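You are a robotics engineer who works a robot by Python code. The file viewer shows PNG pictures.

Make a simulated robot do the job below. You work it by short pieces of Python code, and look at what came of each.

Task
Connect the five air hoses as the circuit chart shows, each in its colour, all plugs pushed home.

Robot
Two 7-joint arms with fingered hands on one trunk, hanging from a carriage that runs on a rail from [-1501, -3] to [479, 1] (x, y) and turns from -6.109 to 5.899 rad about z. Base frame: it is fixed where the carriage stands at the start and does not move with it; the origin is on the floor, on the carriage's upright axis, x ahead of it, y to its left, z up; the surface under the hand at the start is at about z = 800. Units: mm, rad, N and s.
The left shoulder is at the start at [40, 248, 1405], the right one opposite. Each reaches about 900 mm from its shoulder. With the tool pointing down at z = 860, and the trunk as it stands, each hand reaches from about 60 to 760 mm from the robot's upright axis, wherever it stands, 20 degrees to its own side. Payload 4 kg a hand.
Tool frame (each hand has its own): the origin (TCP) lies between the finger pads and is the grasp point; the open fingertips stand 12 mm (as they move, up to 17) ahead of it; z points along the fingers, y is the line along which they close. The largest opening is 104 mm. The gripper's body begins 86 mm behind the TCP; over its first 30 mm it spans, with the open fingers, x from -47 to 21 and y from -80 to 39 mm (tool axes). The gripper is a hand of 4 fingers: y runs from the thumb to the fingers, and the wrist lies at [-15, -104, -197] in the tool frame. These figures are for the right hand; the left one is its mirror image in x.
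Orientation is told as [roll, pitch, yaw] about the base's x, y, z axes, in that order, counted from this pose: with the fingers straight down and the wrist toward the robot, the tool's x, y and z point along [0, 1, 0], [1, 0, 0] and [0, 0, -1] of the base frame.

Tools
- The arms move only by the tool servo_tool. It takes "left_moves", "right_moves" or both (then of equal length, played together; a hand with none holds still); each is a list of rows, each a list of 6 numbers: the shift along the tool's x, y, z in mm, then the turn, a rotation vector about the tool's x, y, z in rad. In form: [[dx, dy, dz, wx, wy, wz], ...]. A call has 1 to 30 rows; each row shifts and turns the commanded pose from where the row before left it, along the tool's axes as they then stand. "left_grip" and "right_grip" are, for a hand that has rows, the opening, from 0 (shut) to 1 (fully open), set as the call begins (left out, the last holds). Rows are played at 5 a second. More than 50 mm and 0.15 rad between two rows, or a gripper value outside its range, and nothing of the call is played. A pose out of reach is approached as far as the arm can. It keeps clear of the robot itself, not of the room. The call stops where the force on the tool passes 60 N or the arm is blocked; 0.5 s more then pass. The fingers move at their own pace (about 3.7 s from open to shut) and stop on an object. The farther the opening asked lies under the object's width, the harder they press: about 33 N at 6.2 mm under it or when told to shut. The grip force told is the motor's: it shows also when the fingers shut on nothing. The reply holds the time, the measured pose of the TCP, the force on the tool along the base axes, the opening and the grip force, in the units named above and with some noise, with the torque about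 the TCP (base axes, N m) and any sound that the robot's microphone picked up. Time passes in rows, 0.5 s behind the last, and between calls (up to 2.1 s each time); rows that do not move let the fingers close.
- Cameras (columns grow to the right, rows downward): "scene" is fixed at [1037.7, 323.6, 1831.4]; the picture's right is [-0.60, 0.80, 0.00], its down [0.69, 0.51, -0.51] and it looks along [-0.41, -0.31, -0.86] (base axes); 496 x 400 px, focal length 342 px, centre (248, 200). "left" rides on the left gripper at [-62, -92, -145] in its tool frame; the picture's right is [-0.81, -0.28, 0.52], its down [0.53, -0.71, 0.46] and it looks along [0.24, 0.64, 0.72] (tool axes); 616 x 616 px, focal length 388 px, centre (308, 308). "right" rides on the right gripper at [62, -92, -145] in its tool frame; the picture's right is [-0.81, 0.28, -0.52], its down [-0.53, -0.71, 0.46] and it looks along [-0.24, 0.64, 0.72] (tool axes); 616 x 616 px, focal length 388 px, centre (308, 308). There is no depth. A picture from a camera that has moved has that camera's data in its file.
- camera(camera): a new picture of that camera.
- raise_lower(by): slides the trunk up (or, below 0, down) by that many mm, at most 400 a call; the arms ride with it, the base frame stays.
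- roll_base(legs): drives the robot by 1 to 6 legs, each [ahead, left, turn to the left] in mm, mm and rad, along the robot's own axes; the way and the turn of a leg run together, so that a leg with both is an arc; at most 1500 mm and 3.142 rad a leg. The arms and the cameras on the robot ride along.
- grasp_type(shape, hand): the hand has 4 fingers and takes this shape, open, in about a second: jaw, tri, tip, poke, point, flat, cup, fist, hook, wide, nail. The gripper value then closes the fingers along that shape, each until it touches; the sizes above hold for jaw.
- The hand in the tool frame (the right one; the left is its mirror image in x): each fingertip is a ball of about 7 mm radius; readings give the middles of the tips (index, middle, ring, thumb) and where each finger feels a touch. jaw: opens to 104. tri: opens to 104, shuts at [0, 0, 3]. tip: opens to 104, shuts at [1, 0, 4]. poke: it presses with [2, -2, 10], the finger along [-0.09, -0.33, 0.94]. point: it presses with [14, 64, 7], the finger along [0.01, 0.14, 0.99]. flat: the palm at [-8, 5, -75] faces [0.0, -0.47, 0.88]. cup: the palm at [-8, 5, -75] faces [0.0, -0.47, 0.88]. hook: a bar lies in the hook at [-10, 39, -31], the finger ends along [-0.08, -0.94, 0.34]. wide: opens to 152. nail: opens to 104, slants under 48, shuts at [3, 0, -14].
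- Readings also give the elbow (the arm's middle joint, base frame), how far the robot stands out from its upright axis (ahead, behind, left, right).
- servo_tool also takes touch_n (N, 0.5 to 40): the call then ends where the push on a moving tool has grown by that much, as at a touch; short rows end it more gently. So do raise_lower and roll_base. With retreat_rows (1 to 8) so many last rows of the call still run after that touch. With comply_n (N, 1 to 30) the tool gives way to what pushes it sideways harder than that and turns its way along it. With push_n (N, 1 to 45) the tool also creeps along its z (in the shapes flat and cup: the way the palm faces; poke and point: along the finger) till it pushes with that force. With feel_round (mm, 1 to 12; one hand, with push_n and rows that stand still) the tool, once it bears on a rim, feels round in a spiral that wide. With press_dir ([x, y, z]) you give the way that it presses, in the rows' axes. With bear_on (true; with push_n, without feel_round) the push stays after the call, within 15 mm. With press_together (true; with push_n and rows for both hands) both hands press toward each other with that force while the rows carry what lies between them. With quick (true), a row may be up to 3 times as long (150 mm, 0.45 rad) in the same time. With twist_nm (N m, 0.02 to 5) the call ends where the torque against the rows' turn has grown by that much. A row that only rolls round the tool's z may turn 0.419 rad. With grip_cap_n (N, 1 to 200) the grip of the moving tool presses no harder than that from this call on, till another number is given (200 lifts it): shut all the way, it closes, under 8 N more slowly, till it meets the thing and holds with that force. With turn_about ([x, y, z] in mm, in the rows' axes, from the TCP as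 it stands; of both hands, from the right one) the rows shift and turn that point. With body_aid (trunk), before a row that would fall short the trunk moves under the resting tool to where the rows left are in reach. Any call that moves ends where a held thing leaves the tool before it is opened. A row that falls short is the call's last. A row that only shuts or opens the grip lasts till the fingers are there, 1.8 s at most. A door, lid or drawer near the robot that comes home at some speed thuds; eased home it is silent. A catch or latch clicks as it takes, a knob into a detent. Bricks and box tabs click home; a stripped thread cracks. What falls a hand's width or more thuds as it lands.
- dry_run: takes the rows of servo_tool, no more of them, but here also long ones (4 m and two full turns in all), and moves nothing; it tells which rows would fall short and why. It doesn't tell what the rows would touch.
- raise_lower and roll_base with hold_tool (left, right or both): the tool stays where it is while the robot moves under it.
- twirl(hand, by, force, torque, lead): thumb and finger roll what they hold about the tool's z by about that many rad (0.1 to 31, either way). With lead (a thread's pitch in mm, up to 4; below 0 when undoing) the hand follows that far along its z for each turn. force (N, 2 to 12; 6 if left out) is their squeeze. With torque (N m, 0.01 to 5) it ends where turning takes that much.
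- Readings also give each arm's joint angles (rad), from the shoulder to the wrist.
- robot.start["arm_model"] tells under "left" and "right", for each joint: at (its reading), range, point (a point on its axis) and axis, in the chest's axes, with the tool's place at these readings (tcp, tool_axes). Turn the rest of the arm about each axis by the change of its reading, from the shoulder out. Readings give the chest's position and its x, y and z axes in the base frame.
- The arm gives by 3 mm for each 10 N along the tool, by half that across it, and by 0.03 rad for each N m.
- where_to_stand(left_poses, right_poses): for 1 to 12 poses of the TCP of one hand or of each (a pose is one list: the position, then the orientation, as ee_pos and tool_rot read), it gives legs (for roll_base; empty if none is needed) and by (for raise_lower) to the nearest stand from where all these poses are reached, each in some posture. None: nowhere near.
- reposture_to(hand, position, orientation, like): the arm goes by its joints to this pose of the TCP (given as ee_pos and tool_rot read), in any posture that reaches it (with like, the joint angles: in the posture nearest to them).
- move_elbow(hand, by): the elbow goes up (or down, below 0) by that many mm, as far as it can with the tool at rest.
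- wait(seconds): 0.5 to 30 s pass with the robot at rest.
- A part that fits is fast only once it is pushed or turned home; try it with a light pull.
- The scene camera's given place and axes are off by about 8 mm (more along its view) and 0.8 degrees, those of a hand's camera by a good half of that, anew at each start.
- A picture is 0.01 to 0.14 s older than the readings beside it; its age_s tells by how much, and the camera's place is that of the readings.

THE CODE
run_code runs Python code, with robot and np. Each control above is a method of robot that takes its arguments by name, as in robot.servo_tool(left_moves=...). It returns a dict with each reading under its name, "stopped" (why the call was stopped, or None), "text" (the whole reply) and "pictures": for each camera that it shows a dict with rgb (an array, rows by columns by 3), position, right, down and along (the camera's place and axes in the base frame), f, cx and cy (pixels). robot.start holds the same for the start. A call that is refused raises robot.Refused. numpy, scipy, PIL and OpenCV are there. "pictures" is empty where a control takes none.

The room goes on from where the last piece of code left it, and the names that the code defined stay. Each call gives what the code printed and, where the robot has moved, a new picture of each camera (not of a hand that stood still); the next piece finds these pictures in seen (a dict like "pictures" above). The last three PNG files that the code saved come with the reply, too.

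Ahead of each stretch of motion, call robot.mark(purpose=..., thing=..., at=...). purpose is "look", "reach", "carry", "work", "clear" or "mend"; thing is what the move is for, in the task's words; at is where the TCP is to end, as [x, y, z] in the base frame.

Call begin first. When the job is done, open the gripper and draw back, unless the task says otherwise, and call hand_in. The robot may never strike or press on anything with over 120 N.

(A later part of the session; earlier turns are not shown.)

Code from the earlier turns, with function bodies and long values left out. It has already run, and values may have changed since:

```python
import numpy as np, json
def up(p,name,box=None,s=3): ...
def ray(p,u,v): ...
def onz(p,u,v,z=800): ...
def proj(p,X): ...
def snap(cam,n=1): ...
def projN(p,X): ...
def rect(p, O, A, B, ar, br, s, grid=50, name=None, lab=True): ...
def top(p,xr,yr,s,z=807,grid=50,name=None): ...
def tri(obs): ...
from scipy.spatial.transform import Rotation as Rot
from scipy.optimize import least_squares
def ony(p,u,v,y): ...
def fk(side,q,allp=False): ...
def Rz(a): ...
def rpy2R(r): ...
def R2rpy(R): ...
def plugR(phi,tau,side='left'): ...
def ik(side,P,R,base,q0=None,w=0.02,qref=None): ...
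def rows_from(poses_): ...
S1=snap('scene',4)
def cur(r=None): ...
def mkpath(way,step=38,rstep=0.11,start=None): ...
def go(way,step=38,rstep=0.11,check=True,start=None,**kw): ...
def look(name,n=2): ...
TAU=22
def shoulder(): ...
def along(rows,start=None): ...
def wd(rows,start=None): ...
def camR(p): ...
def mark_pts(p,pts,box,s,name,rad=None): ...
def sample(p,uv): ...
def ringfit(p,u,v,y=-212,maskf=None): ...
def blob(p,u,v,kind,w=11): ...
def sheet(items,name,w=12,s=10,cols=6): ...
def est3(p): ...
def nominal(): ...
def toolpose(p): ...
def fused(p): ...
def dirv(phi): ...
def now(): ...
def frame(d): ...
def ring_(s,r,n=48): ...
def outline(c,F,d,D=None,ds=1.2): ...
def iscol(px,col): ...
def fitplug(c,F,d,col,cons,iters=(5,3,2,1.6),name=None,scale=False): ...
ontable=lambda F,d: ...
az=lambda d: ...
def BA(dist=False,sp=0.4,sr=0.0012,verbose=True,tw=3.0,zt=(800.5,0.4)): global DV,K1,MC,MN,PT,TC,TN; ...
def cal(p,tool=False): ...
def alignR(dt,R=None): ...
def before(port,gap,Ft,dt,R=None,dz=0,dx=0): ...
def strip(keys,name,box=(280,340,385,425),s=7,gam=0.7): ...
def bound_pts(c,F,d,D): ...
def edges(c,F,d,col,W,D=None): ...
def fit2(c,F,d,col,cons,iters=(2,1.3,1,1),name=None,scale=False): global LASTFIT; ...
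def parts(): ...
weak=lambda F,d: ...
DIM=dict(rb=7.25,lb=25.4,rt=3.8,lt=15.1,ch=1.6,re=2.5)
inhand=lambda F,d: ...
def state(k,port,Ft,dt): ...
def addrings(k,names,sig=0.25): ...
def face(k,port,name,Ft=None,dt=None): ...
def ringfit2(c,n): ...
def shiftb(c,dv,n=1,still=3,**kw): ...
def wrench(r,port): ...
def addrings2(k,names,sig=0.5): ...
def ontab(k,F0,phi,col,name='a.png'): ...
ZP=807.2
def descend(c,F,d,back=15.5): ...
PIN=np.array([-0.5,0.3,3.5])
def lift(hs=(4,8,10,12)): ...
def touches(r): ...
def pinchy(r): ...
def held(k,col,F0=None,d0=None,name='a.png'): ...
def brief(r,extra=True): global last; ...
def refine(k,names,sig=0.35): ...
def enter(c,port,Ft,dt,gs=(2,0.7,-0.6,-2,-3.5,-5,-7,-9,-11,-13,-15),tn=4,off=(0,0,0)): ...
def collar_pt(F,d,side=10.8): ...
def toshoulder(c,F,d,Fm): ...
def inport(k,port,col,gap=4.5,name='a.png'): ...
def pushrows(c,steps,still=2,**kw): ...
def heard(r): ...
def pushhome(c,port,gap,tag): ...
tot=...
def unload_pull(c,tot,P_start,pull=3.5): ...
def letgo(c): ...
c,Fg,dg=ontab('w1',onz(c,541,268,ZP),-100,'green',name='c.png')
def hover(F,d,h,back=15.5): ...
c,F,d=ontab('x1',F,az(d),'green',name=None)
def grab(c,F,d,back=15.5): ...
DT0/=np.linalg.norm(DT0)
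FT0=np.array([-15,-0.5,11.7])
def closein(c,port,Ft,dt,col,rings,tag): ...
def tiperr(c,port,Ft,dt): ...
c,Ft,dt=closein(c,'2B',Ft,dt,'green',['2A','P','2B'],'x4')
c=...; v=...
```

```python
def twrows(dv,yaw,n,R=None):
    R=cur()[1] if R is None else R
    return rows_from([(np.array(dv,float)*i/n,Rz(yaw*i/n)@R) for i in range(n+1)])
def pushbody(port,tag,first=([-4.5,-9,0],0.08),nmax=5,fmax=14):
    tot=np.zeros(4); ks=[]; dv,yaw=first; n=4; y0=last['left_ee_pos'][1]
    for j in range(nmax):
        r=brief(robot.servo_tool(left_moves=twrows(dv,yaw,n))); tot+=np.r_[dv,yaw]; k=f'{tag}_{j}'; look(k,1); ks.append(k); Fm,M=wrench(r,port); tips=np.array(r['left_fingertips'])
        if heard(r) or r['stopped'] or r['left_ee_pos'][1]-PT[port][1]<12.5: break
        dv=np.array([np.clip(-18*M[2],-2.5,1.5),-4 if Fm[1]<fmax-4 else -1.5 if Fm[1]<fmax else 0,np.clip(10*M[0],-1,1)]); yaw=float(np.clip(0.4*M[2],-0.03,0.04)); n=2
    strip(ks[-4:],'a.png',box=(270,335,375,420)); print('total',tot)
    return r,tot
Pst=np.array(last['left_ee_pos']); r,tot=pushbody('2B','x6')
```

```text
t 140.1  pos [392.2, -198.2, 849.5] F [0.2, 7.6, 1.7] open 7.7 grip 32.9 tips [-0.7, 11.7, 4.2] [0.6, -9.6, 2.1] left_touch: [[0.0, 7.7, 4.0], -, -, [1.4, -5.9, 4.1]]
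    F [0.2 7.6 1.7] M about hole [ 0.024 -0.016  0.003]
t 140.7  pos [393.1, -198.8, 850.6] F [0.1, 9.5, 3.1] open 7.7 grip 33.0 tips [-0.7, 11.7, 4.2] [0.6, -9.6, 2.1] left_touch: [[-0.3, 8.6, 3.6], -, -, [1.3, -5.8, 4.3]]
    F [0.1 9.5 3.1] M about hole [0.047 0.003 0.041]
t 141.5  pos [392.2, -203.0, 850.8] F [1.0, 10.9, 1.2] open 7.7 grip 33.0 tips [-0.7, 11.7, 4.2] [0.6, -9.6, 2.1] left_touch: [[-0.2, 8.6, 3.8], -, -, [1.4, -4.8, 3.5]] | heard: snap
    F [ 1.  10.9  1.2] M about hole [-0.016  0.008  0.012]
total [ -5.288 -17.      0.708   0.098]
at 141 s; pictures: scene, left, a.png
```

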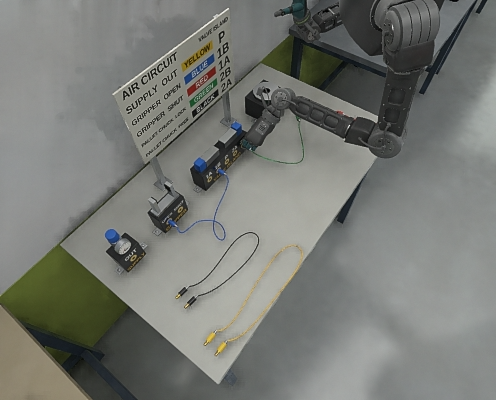

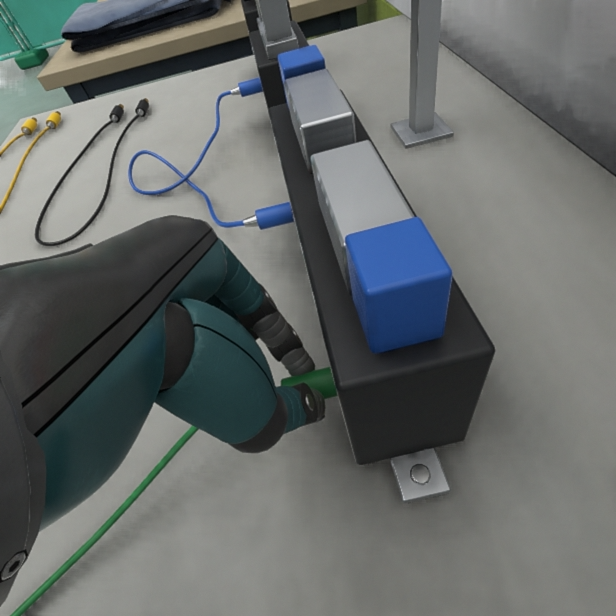

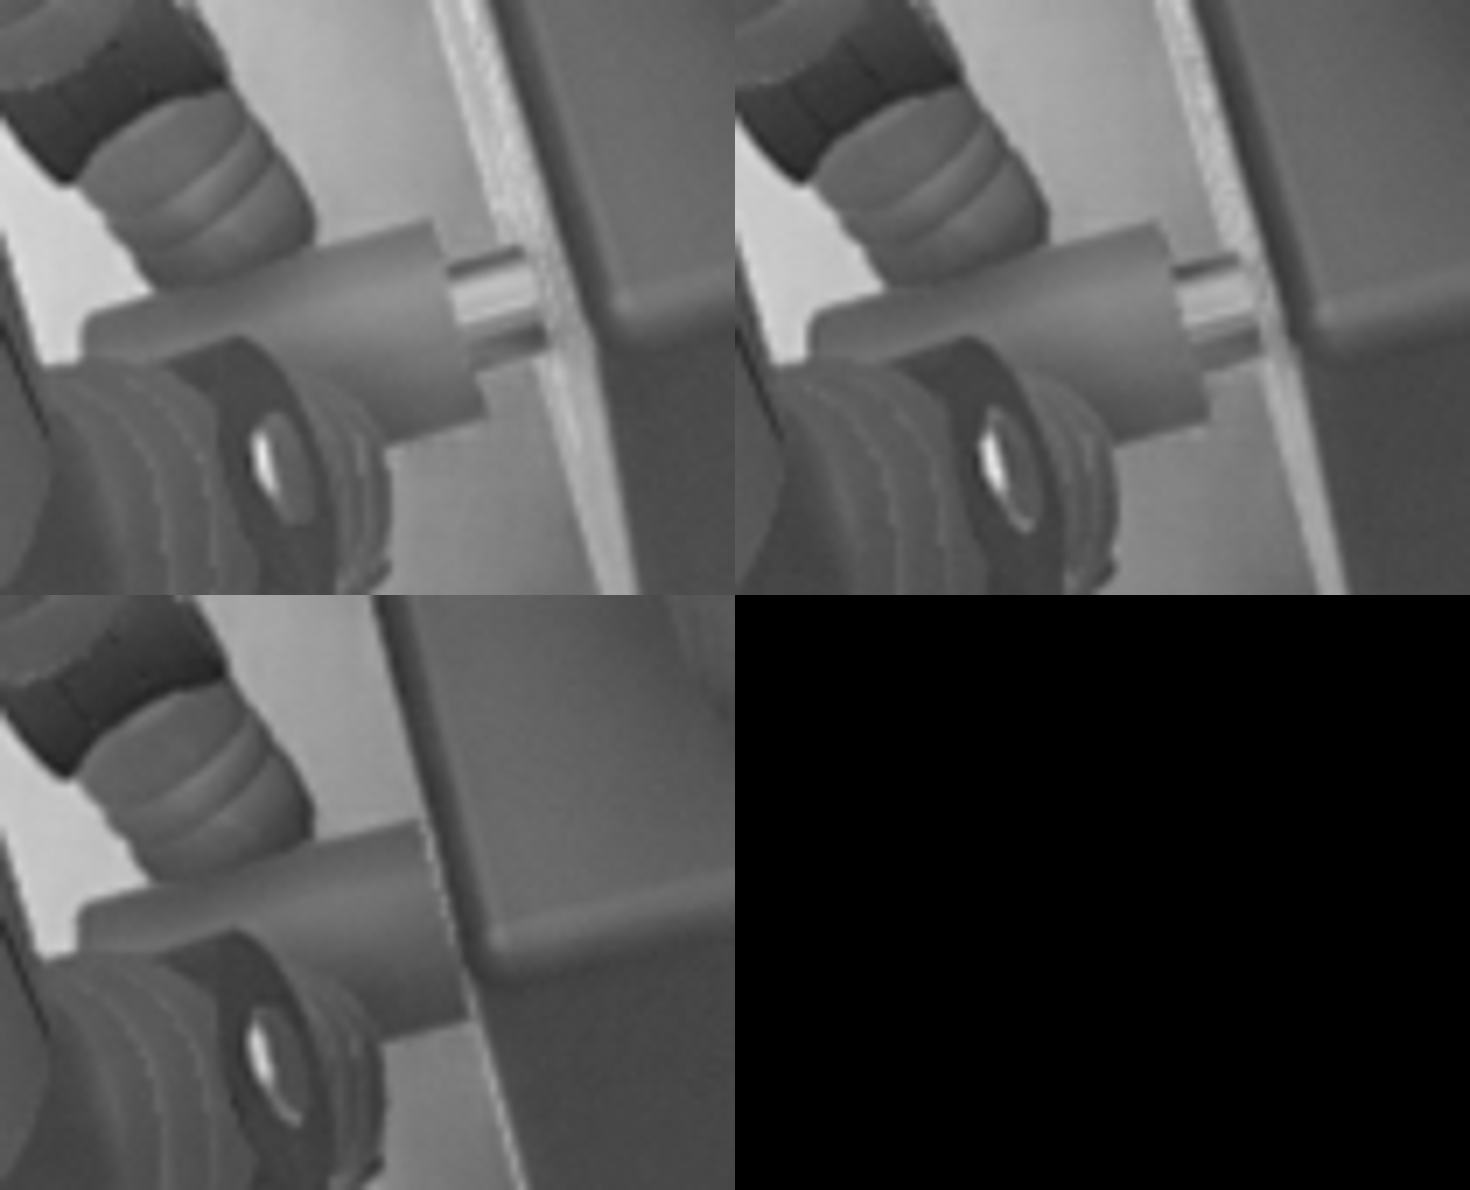

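```python
def pulltest(port,what):
    Fm=np.array(last['left_contact_force']); robot.mark(purpose="work",thing=what+", light pull",at=(np.array(last['left_ee_pos'])+[0,2,0]).tolist())
    return brief(robot.servo_tool(left_moves=twrows([1.5,Fm[1]*0.8+3.5,-0.7],-0.03,4)+[[0]*6]*2))
def letgo(what):
    robot.mark(purpose="clear",thing=what,at=(np.array(last['left_ee_pos'])+[0,22,26]).tolist())
    py=pinchy(last); R=cur()[1]
    return brief(robot.servo_tool(left_moves=[list(R.T@np.array(s,float))+[0,0,0] for s in ([0,-2,0],[py*0.4,0,0],[py*0.6,0,0],[0,4,4],[0,9,10],[0,11,12])],left_grip=0.22))
r=pulltest('2B',"green plug in valve island 2B"); r=letgo("green plug in valve island 2B"); v=look('x7',2); refine('x7',['2A','P']); inport('x7','2B','green',gap=0.3,name='b.png')
robot.mark(purpose="reach",thing="green hose, second plug",at=[120,-143,812])
r=go([([300,-150,880],plugR(-97,TAU)),([150,-135,862],plugR(-112,TAU))],start=now()); v=look('x8',2)
top(cal('x8'),(70,190),(-200,-100),8,z=807,grid=10,name='a.png')
```

```text
t 142.7  pos [391.2, -201.4, 850.8] F [0.3, -3.2, -0.3] open 7.7 grip 33.1 tips [-0.7, 11.7, 4.2] [-1.8, -10.2, 2.1] left_mean force: [0.34, -4.31, -0.4] | left_touch: [[0.1, 7.8, 4.2], -, -, [-1.2, -5.8, 3.9]]
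t 144.4  pos [392.8, -175.9, 876.0] F [-0.3, 0.2, -0.7] open 23.3 grip 0.1 tips [0.4, 18.8, 3.4] [-0.4, -20.1, 2.6] 
  rings 2A[ 1.6 -1.8] P[ 1.4 -1.3] dv [-0.492  1.138 -0.468]
x7 front-port [-0.221  0.161 -0.108] dir [ 0.023 -1.     0.01 ] {'n': 93, 'med': 0.1, 'scale': 1.013, 'bias': -0.14, 'dv': 0.139}
t 146.5  pos [149.2, -135.5, 861.4] F [0.3, -0.4, -0.1] open 23.2 grip 0.0 tips [0.4, 18.8, 3.4] [-0.4, -20.1, 2.6]
at 146 s; pictures: scene, left, b.png, a.png
```

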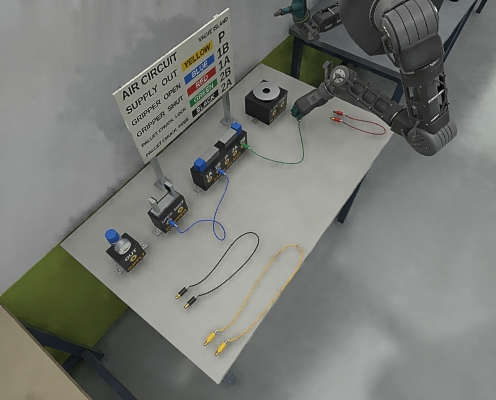

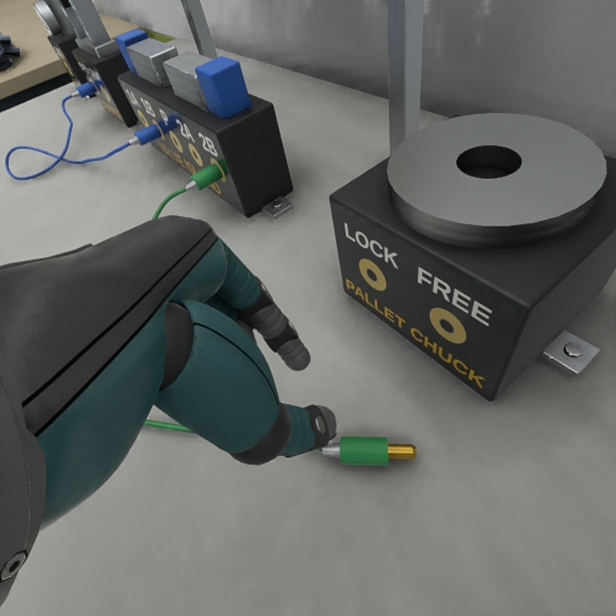

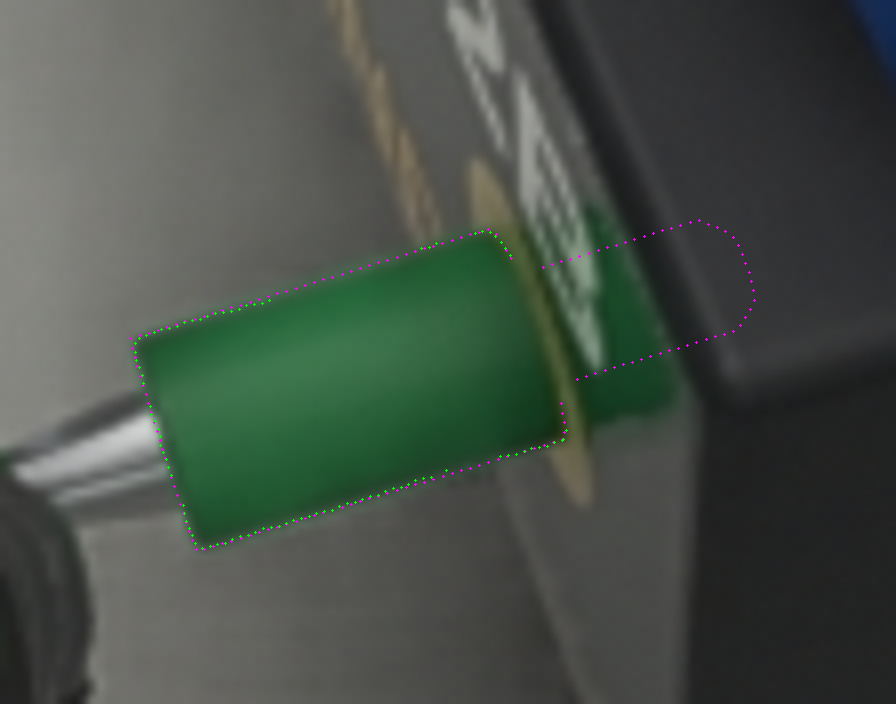

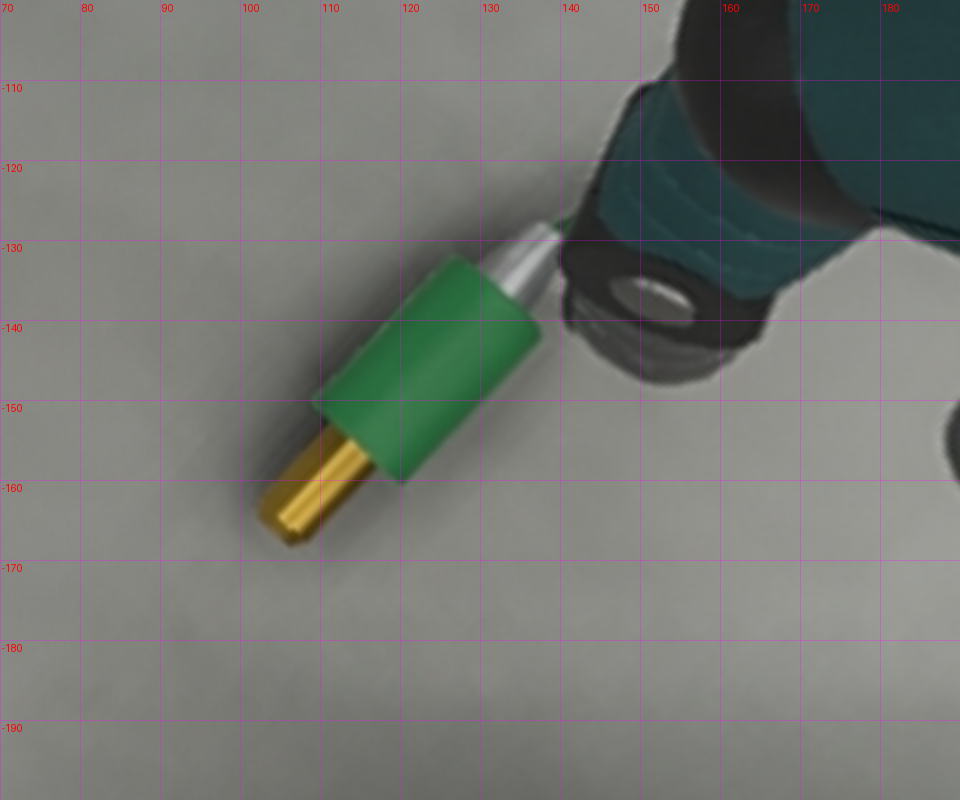

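```python
addrings('x8',['LOCK','FREE']); s=BA(zt=(800,0.7),sp=0.6,verbose=False)
c,F,d=ontab('x8',[114.5,-155],-133,'green',name=None)
robot.mark(purpose="reach",thing="green hose, second plug",at=hover(F,d,2)[0].tolist())
r=go([hover(F,d,22)],step=14,rstep=0.09,start=(c['P'],c['R'])); look('x9',2); c,F,d=ontab('x9',F,az(d),'green',name=None)
r=grab(c,F,d)
robot.mark(purpose="carry",thing="green hose, second plug, to pallet chuck LOCK",at=(PT['LOCK']+[0,32,5]).tolist())
FT0=np.array([-14,-0.9,11.4])
def liftgo(way,step=28,**kw):
    P,R=now(); st=(P+[0,0,18],R); u=R.T@[0,0,1.]
    rows=[list(u*h)+[0,0,0] for h in (4,7,9)]+mkpath(way,step,0.11,st)
    for i in range(0,len(rows),30):
        d=robot.dry_run(left_moves=rows[i:i+30])
        if not d['text'].startswith('every row'): print(d['text']); raise RuntimeError('dry run')
        r=brief(robot.servo_tool(left_moves=rows[i:i+30],**kw))
        if r['stopped']: break
    return r
r=liftgo([([160,-150,846],plugR(-108,TAU)),before(PT['LOCK'],20,FT0,DT0)],step=20); look('x10',3)
refine('x10',['LOCK','FREE']); Ft,dt=held('x10','green'); c=state('x10','LOCK',Ft,dt)
```

```text
x8 LOCK[ 1.2 -1. ] FREE[ 1.3 -1.2]
mount [-4.275 -3.433 -5.182 -0.501  2.374  8.997 -0.    -0.   ] sd [0.477 0.329 0.753 1.029 0.764 0.535 0.001 0.001] chi2 75.0 dof 162 dv rms [0.413 0.493 0.418 0.289 0.619 0.436]
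x8 [ 114.343 -154.441  807.2  ] -133.7 {'n': 139, 'med': 0.1, 'scale': 1.003, 'bias': 0.12, 'dv': -0.008}
t 148.0  pos [125.5, -142.5, 833.2] F [0.1, -1.4, 0.5] open 23.2 grip 0.0 tips [0.4, 18.8, 3.4] [-0.4, -20.1, 2.6] 
x9 [ 114.18  -155.962  807.2  ] -133.3 {'n': 133, 'med': 0.08, 'scale': 1.002, 'bias': 0.3, 'dv': 0.058}
t 149.9 STOP stopped in row 7 (left hand): the force on the tool changed by as much as was asked; the commanded pose now li pos [126.7, -141.7, 813.6] F [0.2, 0.6, 1.6] open 23.2 grip 0.0 tips [0.4, 18.8, 3.4] [-0.4, -20.1, 2.6] left_touch: [-, -, -, [4.6, -21.3, 11.7]]
t 152.0  pos [126.3, -142.0, 813.1] F [-0.5, 1.0, 5.4] open 8.8 grip 32.9 tips [-0.5, 11.4, 4.3] [0.1, -10.5, 1.7] left_mean force: [0.18, 0.51, 3.86] | left_touch: [[-1.1, 7.9, 4.8], -, -, [0.1, -6.7, 2.9]]
t 154.7  pos [188.6, -165.0, 850.8] F [0.1, 0.0, -0.6] open 8.2 grip 23.2 tips [-0.5, 11.4, 4.3] [0.4, -11.8, 1.6] left_touch: [[0.3, 6.3, 4.2], -, -, [-0.3, -7.5, 4.7]]
  rings LOCK[ 2.1 -0.8] FREE[ 2.7 -0.7] dv [ 0.162  1.006 -0.282]
x10 Ft [-13.754  -1.172  12.057] dt [-0.913 -0.045  0.406] mid [ 0.39  -0.475  5.757] pitch 24.0 n 148 med 0.07 y0 -0.4 scale at y0 1.002
  tip-port [-1.589 21.614 -0.688] front-port [-1.223 36.695 -0.034] dir [-0.024 -0.999 -0.043]
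at 155 s; pictures: scene, left, a.png
```

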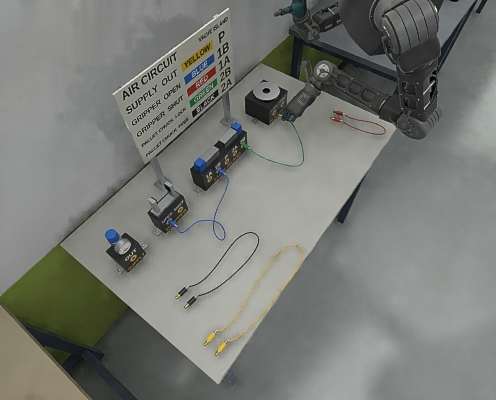

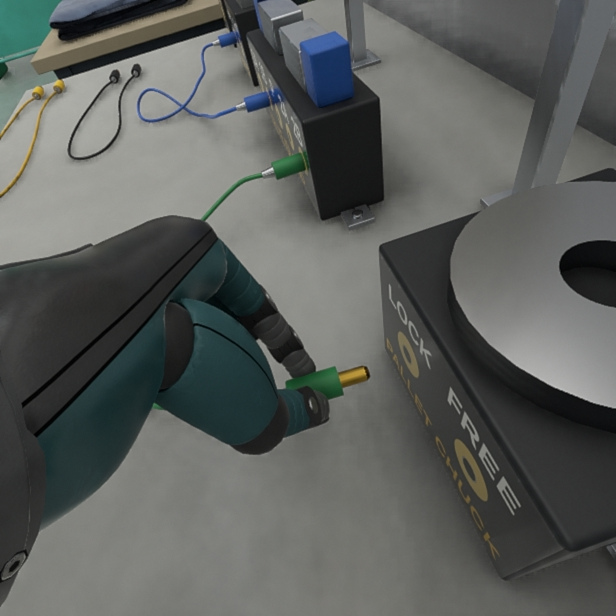

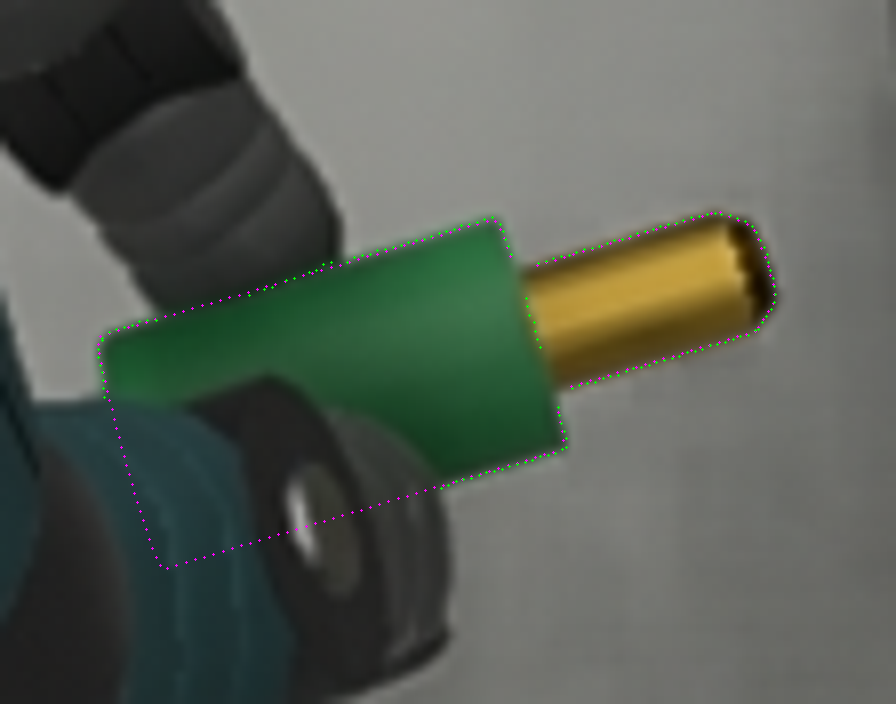

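```python
def insert(c,port,Ft,dt,col,rings,tag,what):
    c,Ft,dt=closein(c,port,Ft,dt,col,rings+[port],tag+'a')
    res=dict(c=c,Ft=Ft,dt=dt,home=False)
    if np.abs(tiperr(c,port,Ft,dt)[[0,2]]).max()>2.4: return res
    robot.mark(purpose="work",thing=what,at=before(PT[port],-15,Ft,dt)[0].tolist())
    r=enter(c,port,Ft,dt); look(tag+'b',3); refine(tag+'b',rings); Ft,dt=held(tag+'b',col,Ft,dt,name='c.png'); c=state(tag+'b',port,Ft,dt)
    res=dict(c=c,Ft=Ft,dt=dt,home=False); e=tiperr(c,port,Ft,dt); d=c['R']@dt
    if e[1]>-2: return res
    r,tot=pushbody(port,tag+'c',first=([-2.8+np.clip(28*d[0],-2,1),-9,0.3],0.07))
    res['home']=heard(r); res['tot']=tot; return res
res=insert(c,'LOCK',Ft,dt,'green',['FREE'],'x11',"green plug into pallet chuck LOCK"); print(res['home'])
```

```text
t 155.8  pos [190.9, -184.0, 850.5] F [1.2, -0.6, -1.1] open 8.2 grip 22.8 tips [-0.5, 11.4, 4.3] [0.4, -11.8, 1.6] left_touch: [[0.7, 7.8, 4.0], -, -, [-0.1, -7.2, 3.8]]
  rings FREE[ 1.6 -1.3] LOCK[ 1.3 -0.9] dv [-0.209  0.72  -0.093]
x11a Ft [-13.837  -1.181  12.074] dt [-0.919 -0.055  0.391] mid [ 0.403 -0.325  6.012] pitch 23.0 n 151 med 0.11 y0 0.05 scale at y0 1.008
  tip-port [0.943 2.171 0.506] front-port [ 1.112 17.269  0.322] dir [-0.011 -1.     0.012]
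t 158.1 STOP stopped in row 9 (left hand): the force on the tool changed by as much as was asked; the commanded pose now li pos [188.8, -193.4, 848.6] F [-0.3, 0.8, 0.1] open 8.4 grip 32.8 tips [-0.8, 10.2, 3.3] [-1.9, -12.2, 2.1] left_touch: [[-1.5, 7.0, 4.2], -, -, [-1.0, -7.0, 4.1]]
  rings FREE[ 5.1 -1.6] dv [ 0.078  1.975 -0.247]
x11b Ft [-14.586  -1.29   11.715] dt [-0.927 -0.033  0.373] mid [-0.213 -0.776  5.935] pitch 21.9 n 110 med 0.11 y0 -0.5 scale at y0 1.009
  tip-port [ 0.048 -6.218  0.234] front-port [-0.113  8.873 -0.263] dir [ 0.011 -0.999  0.033]
t 159.3  pos [187.5, -197.0, 849.8] F [1.0, 9.3, 2.5] open 8.8 grip 33.1 tips [-0.8, 10.2, 3.3] [0.7, -11.1, 2.2] left_touch: [[0.0, 7.3, 4.1], -, -, [0.6, -7.3, 3.7]]
    F [1.  9.3 2.5] M about hole [ 0.006 -0.001 -0.07 ]
t 160.0  pos [188.8, -197.9, 848.3] F [0.4, 11.8, 3.3] open 8.8 grip 33.0 tips [-0.3, 11.1, 2.6] [0.7, -11.1, 2.2] left_touch: [[-0.3, 7.2, 4.1], -, -, [1.1, -6.4, 4.0]]
    F [ 0.4 11.8  3.3] M about hole [0.038 0.012 0.008]
t 160.6  pos [189.1, -199.7, 849.5] F [0.8, 12.8, 2.0] open 8.8 grip 33.3 tips [-0.3, 11.1, 2.6] [0.7, -11.1, 2.2] left_touch: [[0.6, 6.7, 3.8], -, -, [2.2, -6.8, 4.3]]
    F [ 0.8 12.8  2. ] M about hole [ 0.012 -0.006 -0.007]
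t 161.4  pos [188.2, -203.8, 849.7] F [1.0, 11.3, 3.5] open 8.8 grip 32.7 tips [-0.3, 11.1, 2.6] [0.7, -11.1, 2.2] left_touch: [[-0.2, 7.4, 3.9], -, -, [1.0, -7.0, 4.6]] | heard: snap
    F [ 1.  11.3  3.5] M about hole [ 0.029 -0.012 -0.018]
total [ -1.256 -16.      0.861   0.042]
True
at 161 s; pictures: scene, left, b.png, c.png, a.png
```

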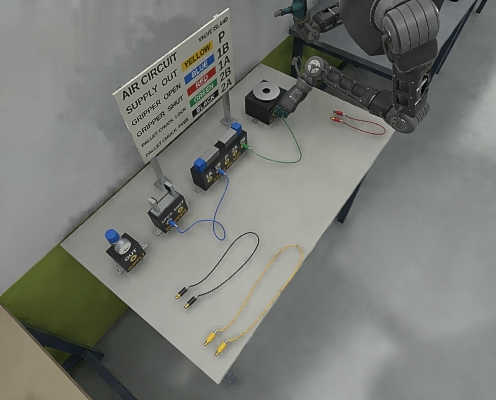

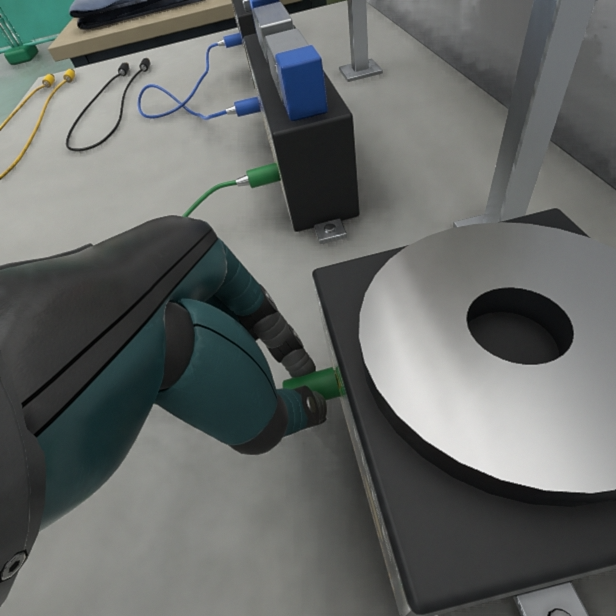

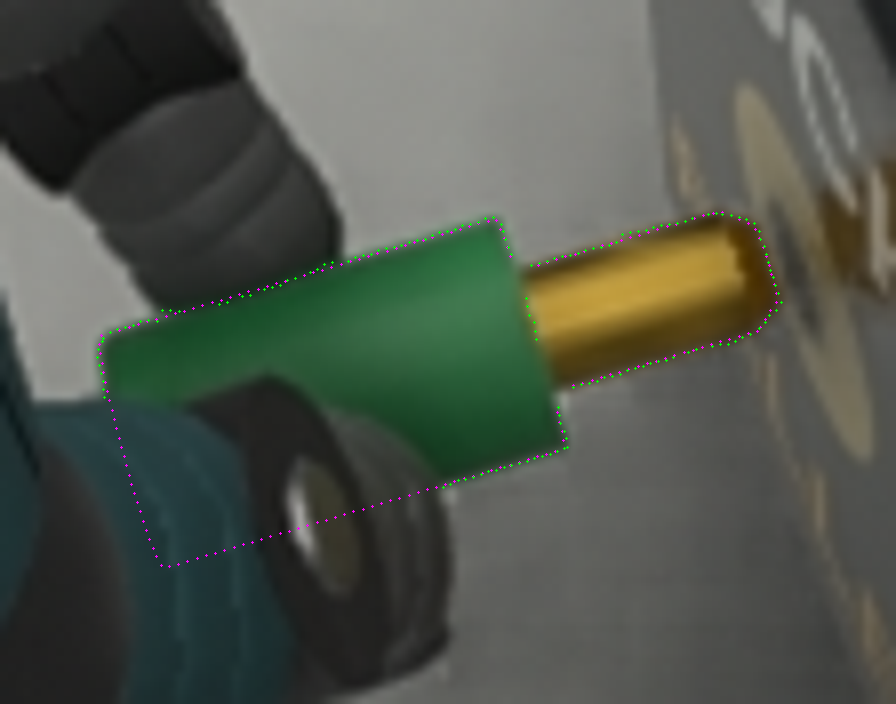

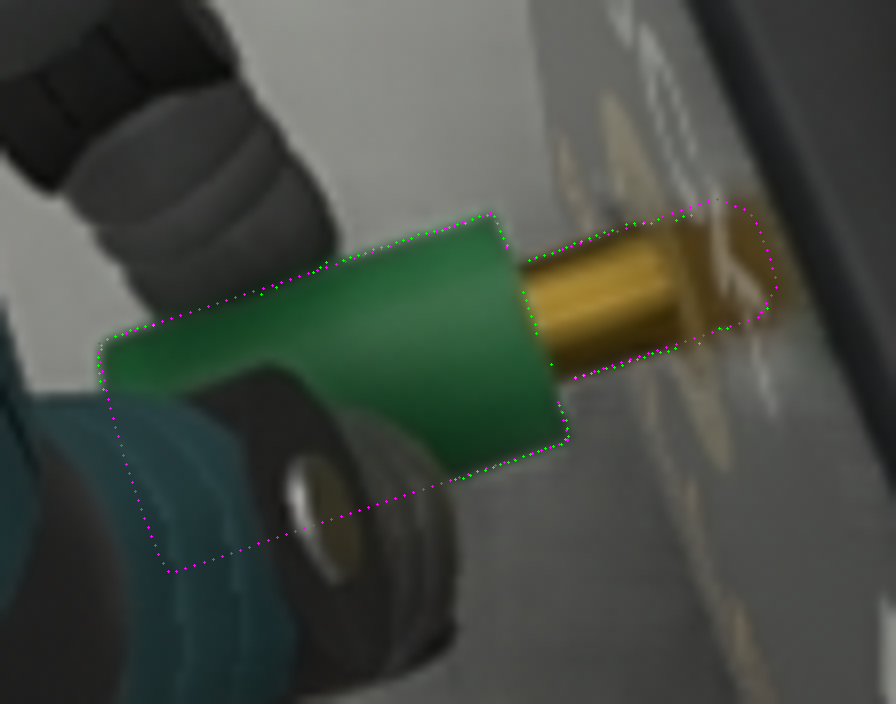

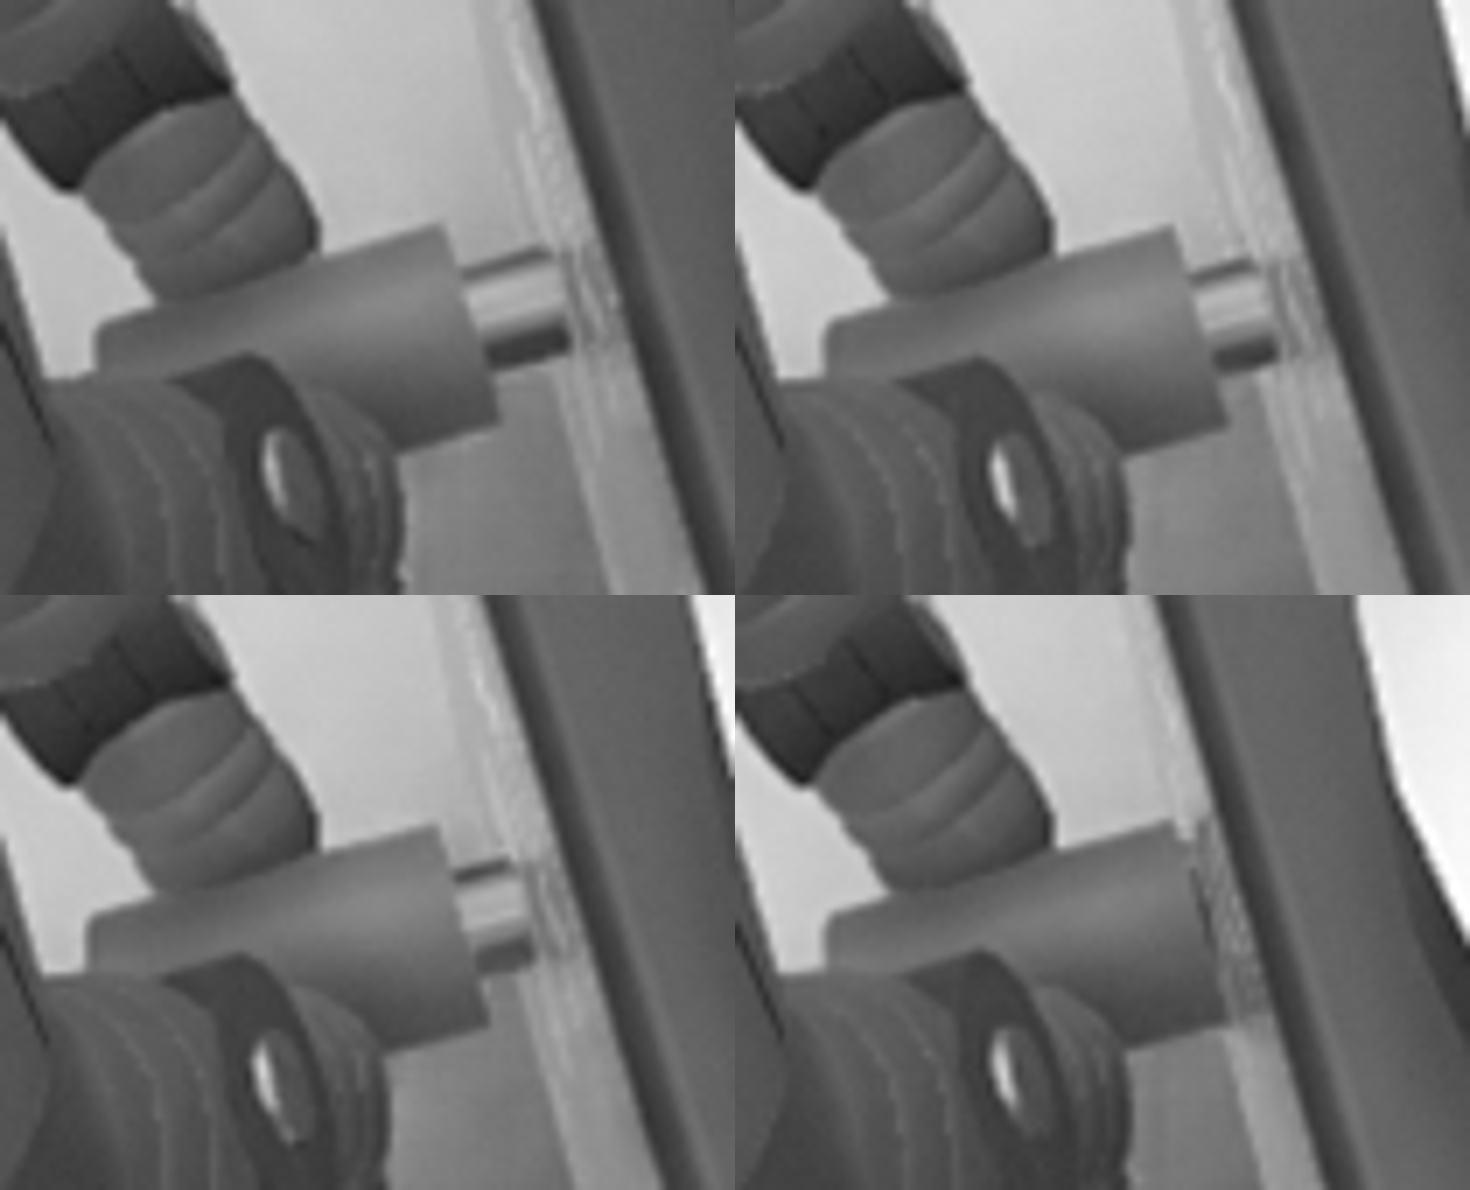

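```python
def pulltest(port,what):
    Fm=np.array(last['left_contact_force']); robot.mark(purpose="work",thing=what+", seat and light pull",at=(np.array(last['left_ee_pos'])+[0,2,0]).tolist())
    return brief(robot.servo_tool(left_moves=twrows([0,-2,0],0,1)+[[0]*6]+twrows([1.2,Fm[1]*0.8+5,-0.5],-0.03,4)+[[0]*6]*2))
r=pulltest('LOCK',"green plug in pallet chuck LOCK"); r=letgo("green plug in pallet chuck LOCK"); look('x12',2); refine('x12',['FREE']); inport('x12','LOCK','green',gap=0.3,name='b.png')
def calscene():
    ob=[]
    for n,x in dict(OUT=941,OPEN=783,SHUT=730,**{'1A':578,'1B':530,'P':482,'2A':434,'2B':386},LOCK=182,FREE=122).items(): ob.append((PT[n],proj(S1,[x,-186,842])))
    ob+=[(PT['tc'],[655/3,1149/3]),(PT['y1'],[663/3,1043/3]),(PT['y2'],[631/3,1013/3]),([158.5,-151,807],proj(S1,[148,-116,807])),([233.2,-76,807],[892/3,425/3])]
    def mk(x):
        M=Rot.from_rotvec(x[3:]/1000).as_matrix()@camR(S1); return dict(position=S1['position']+x[:3],right=M[:,0],down=M[:,1],along=M[:,2],f=S1['f'],cx=248,cy=200)
    s=least_squares(lambda x:np.concatenate([(proj(mk(x),X)-uv)/0.4 for X,uv in ob]+[x[:3]/12,x[3:]/15]),np.zeros(6),loss='soft_l1'); print(s.x,np.abs(s.fun[:-6]).max()*0.4); return mk(s.x)
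SC=calscene()
def scene(n=4):
    p=snap('scene',n); p.update(SC); return p
S6=scene(); top(S6,(-100,1080),(-260,230),1.25,name='a.png'); top(S6,(-40,100),(-70,30),8,grid=10,name='c.png')
```

```text
t 163.0  pos [188.2, -200.1, 849.3] F [-0.5, -4.6, -1.4] open 8.8 grip 32.9 tips [-1.5, 9.9, 3.4] [-2.0, -12.0, 2.6] left_mean force: [-0.82, -5.33, -1.48] | left_touch: [[-0.6, 5.3, 4.2], -, -, [-1.6, -8.1, 4.4]]
t 164.7  pos [188.6, -173.9, 878.2] F [1.1, 0.2, -0.1] open 25.5 grip 0.1 tips [0.5, 17.8, 3.5] [0.4, -20.3, 3.7] 
  rings FREE[ 2.6 -0.6] dv [ 0.127  1.048 -0.181]
x12 front-port [0.166 0.288 0.081] dir [ 0.027 -1.     0.015] {'n': 120, 'med': 0.1, 'scale': 1.0, 'bias': 0.17, 'dv': 0.172}
[  5.538  -3.448  -6.469 -27.528  -4.297   0.348] 0.7672580702059122
at 165 s; pictures: scene, left, b.png, a.png, c.png
```

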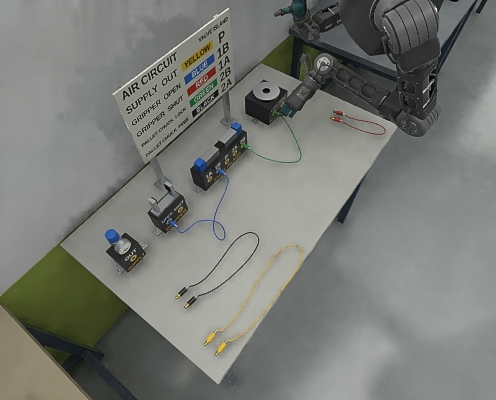

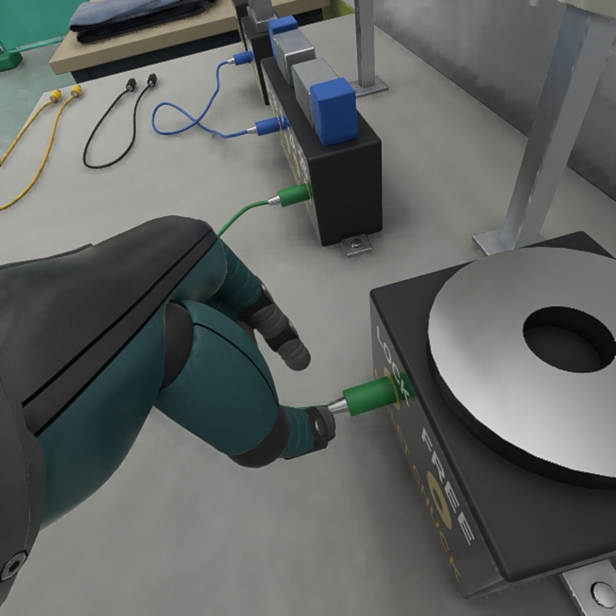

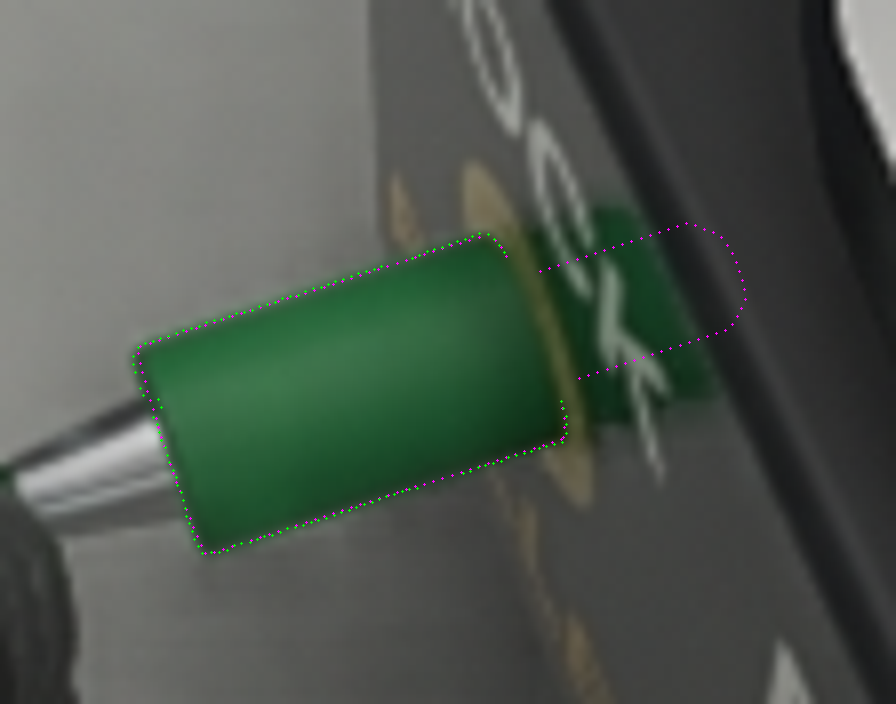

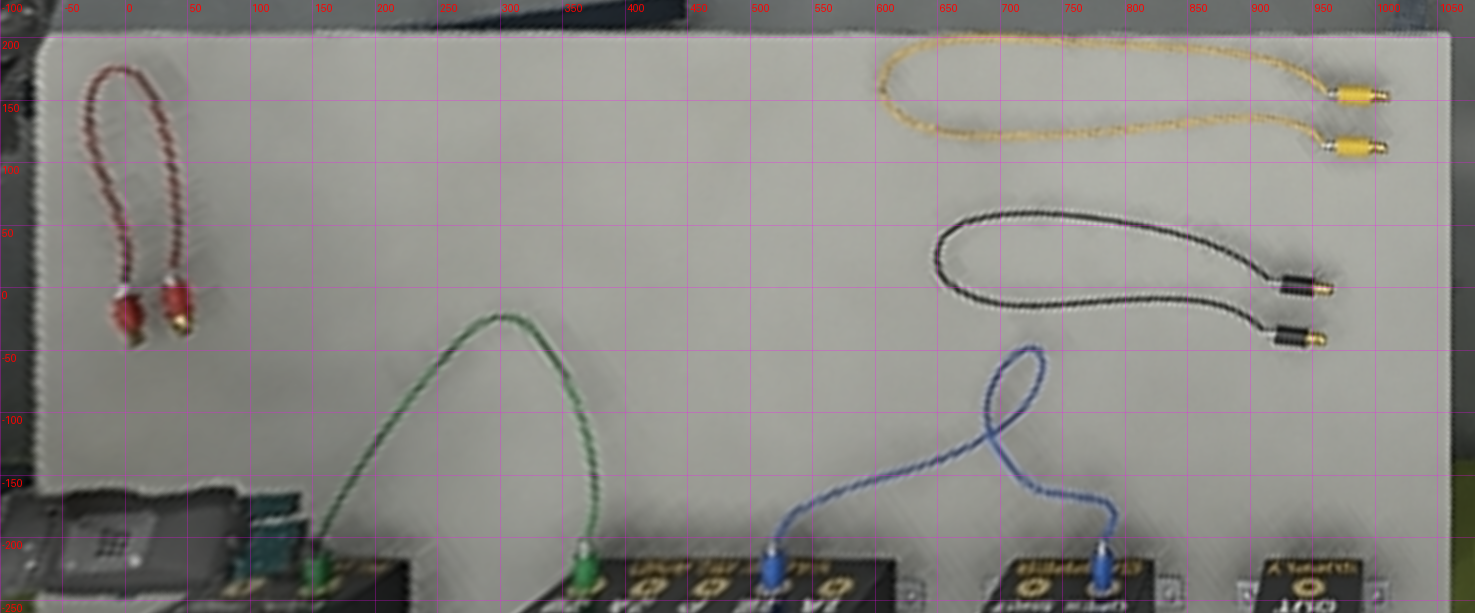

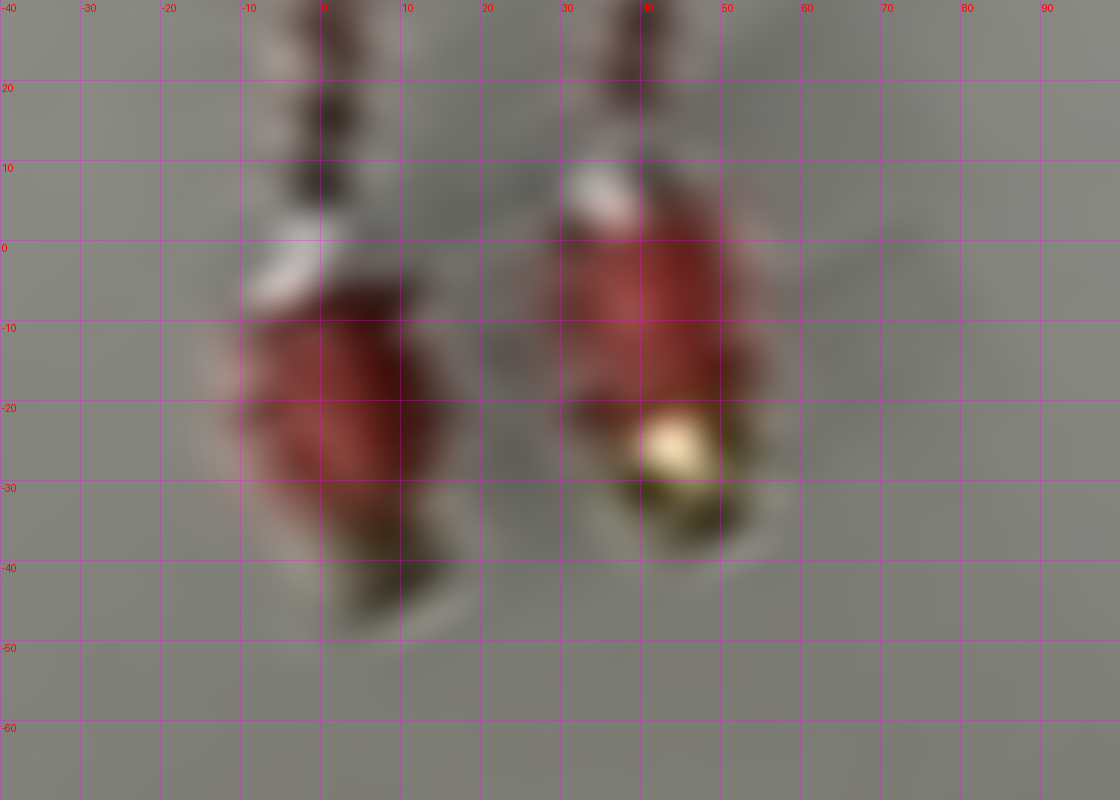

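```python
F=np.array([44.5,-22,ZP]); d=dirv(-75)
robot.mark(purpose="reach",thing="red hose, first plug",at=hover(F,d,2)[0].tolist())
r=go([([100,-70,866],plugR(-79,TAU)),hover(F,d,26)],start=now()); look('r1',2); print(r['left_joint angles'])
c,F,d=ontab('r1',F,-75,'red')
```

```text
t 166.6  pos [40.3, -6.0, 834.1] F [0.3, -0.2, -0.6] open 25.5 grip 0.0 tips [0.5, 17.8, 3.5] [0.4, -20.3, 3.7] 
[-0.82, 0.272, -1.168, 1.894, -1.377, -1.557, 2.492]
r1 [ 45.189 -25.045 807.2  ] -76.8 {'n': 132, 'med': 0.08, 'scale': 0.998, 'bias': 0.13, 'dv': 0.061}
at 167 s; pictures: scene, left, a.png
```

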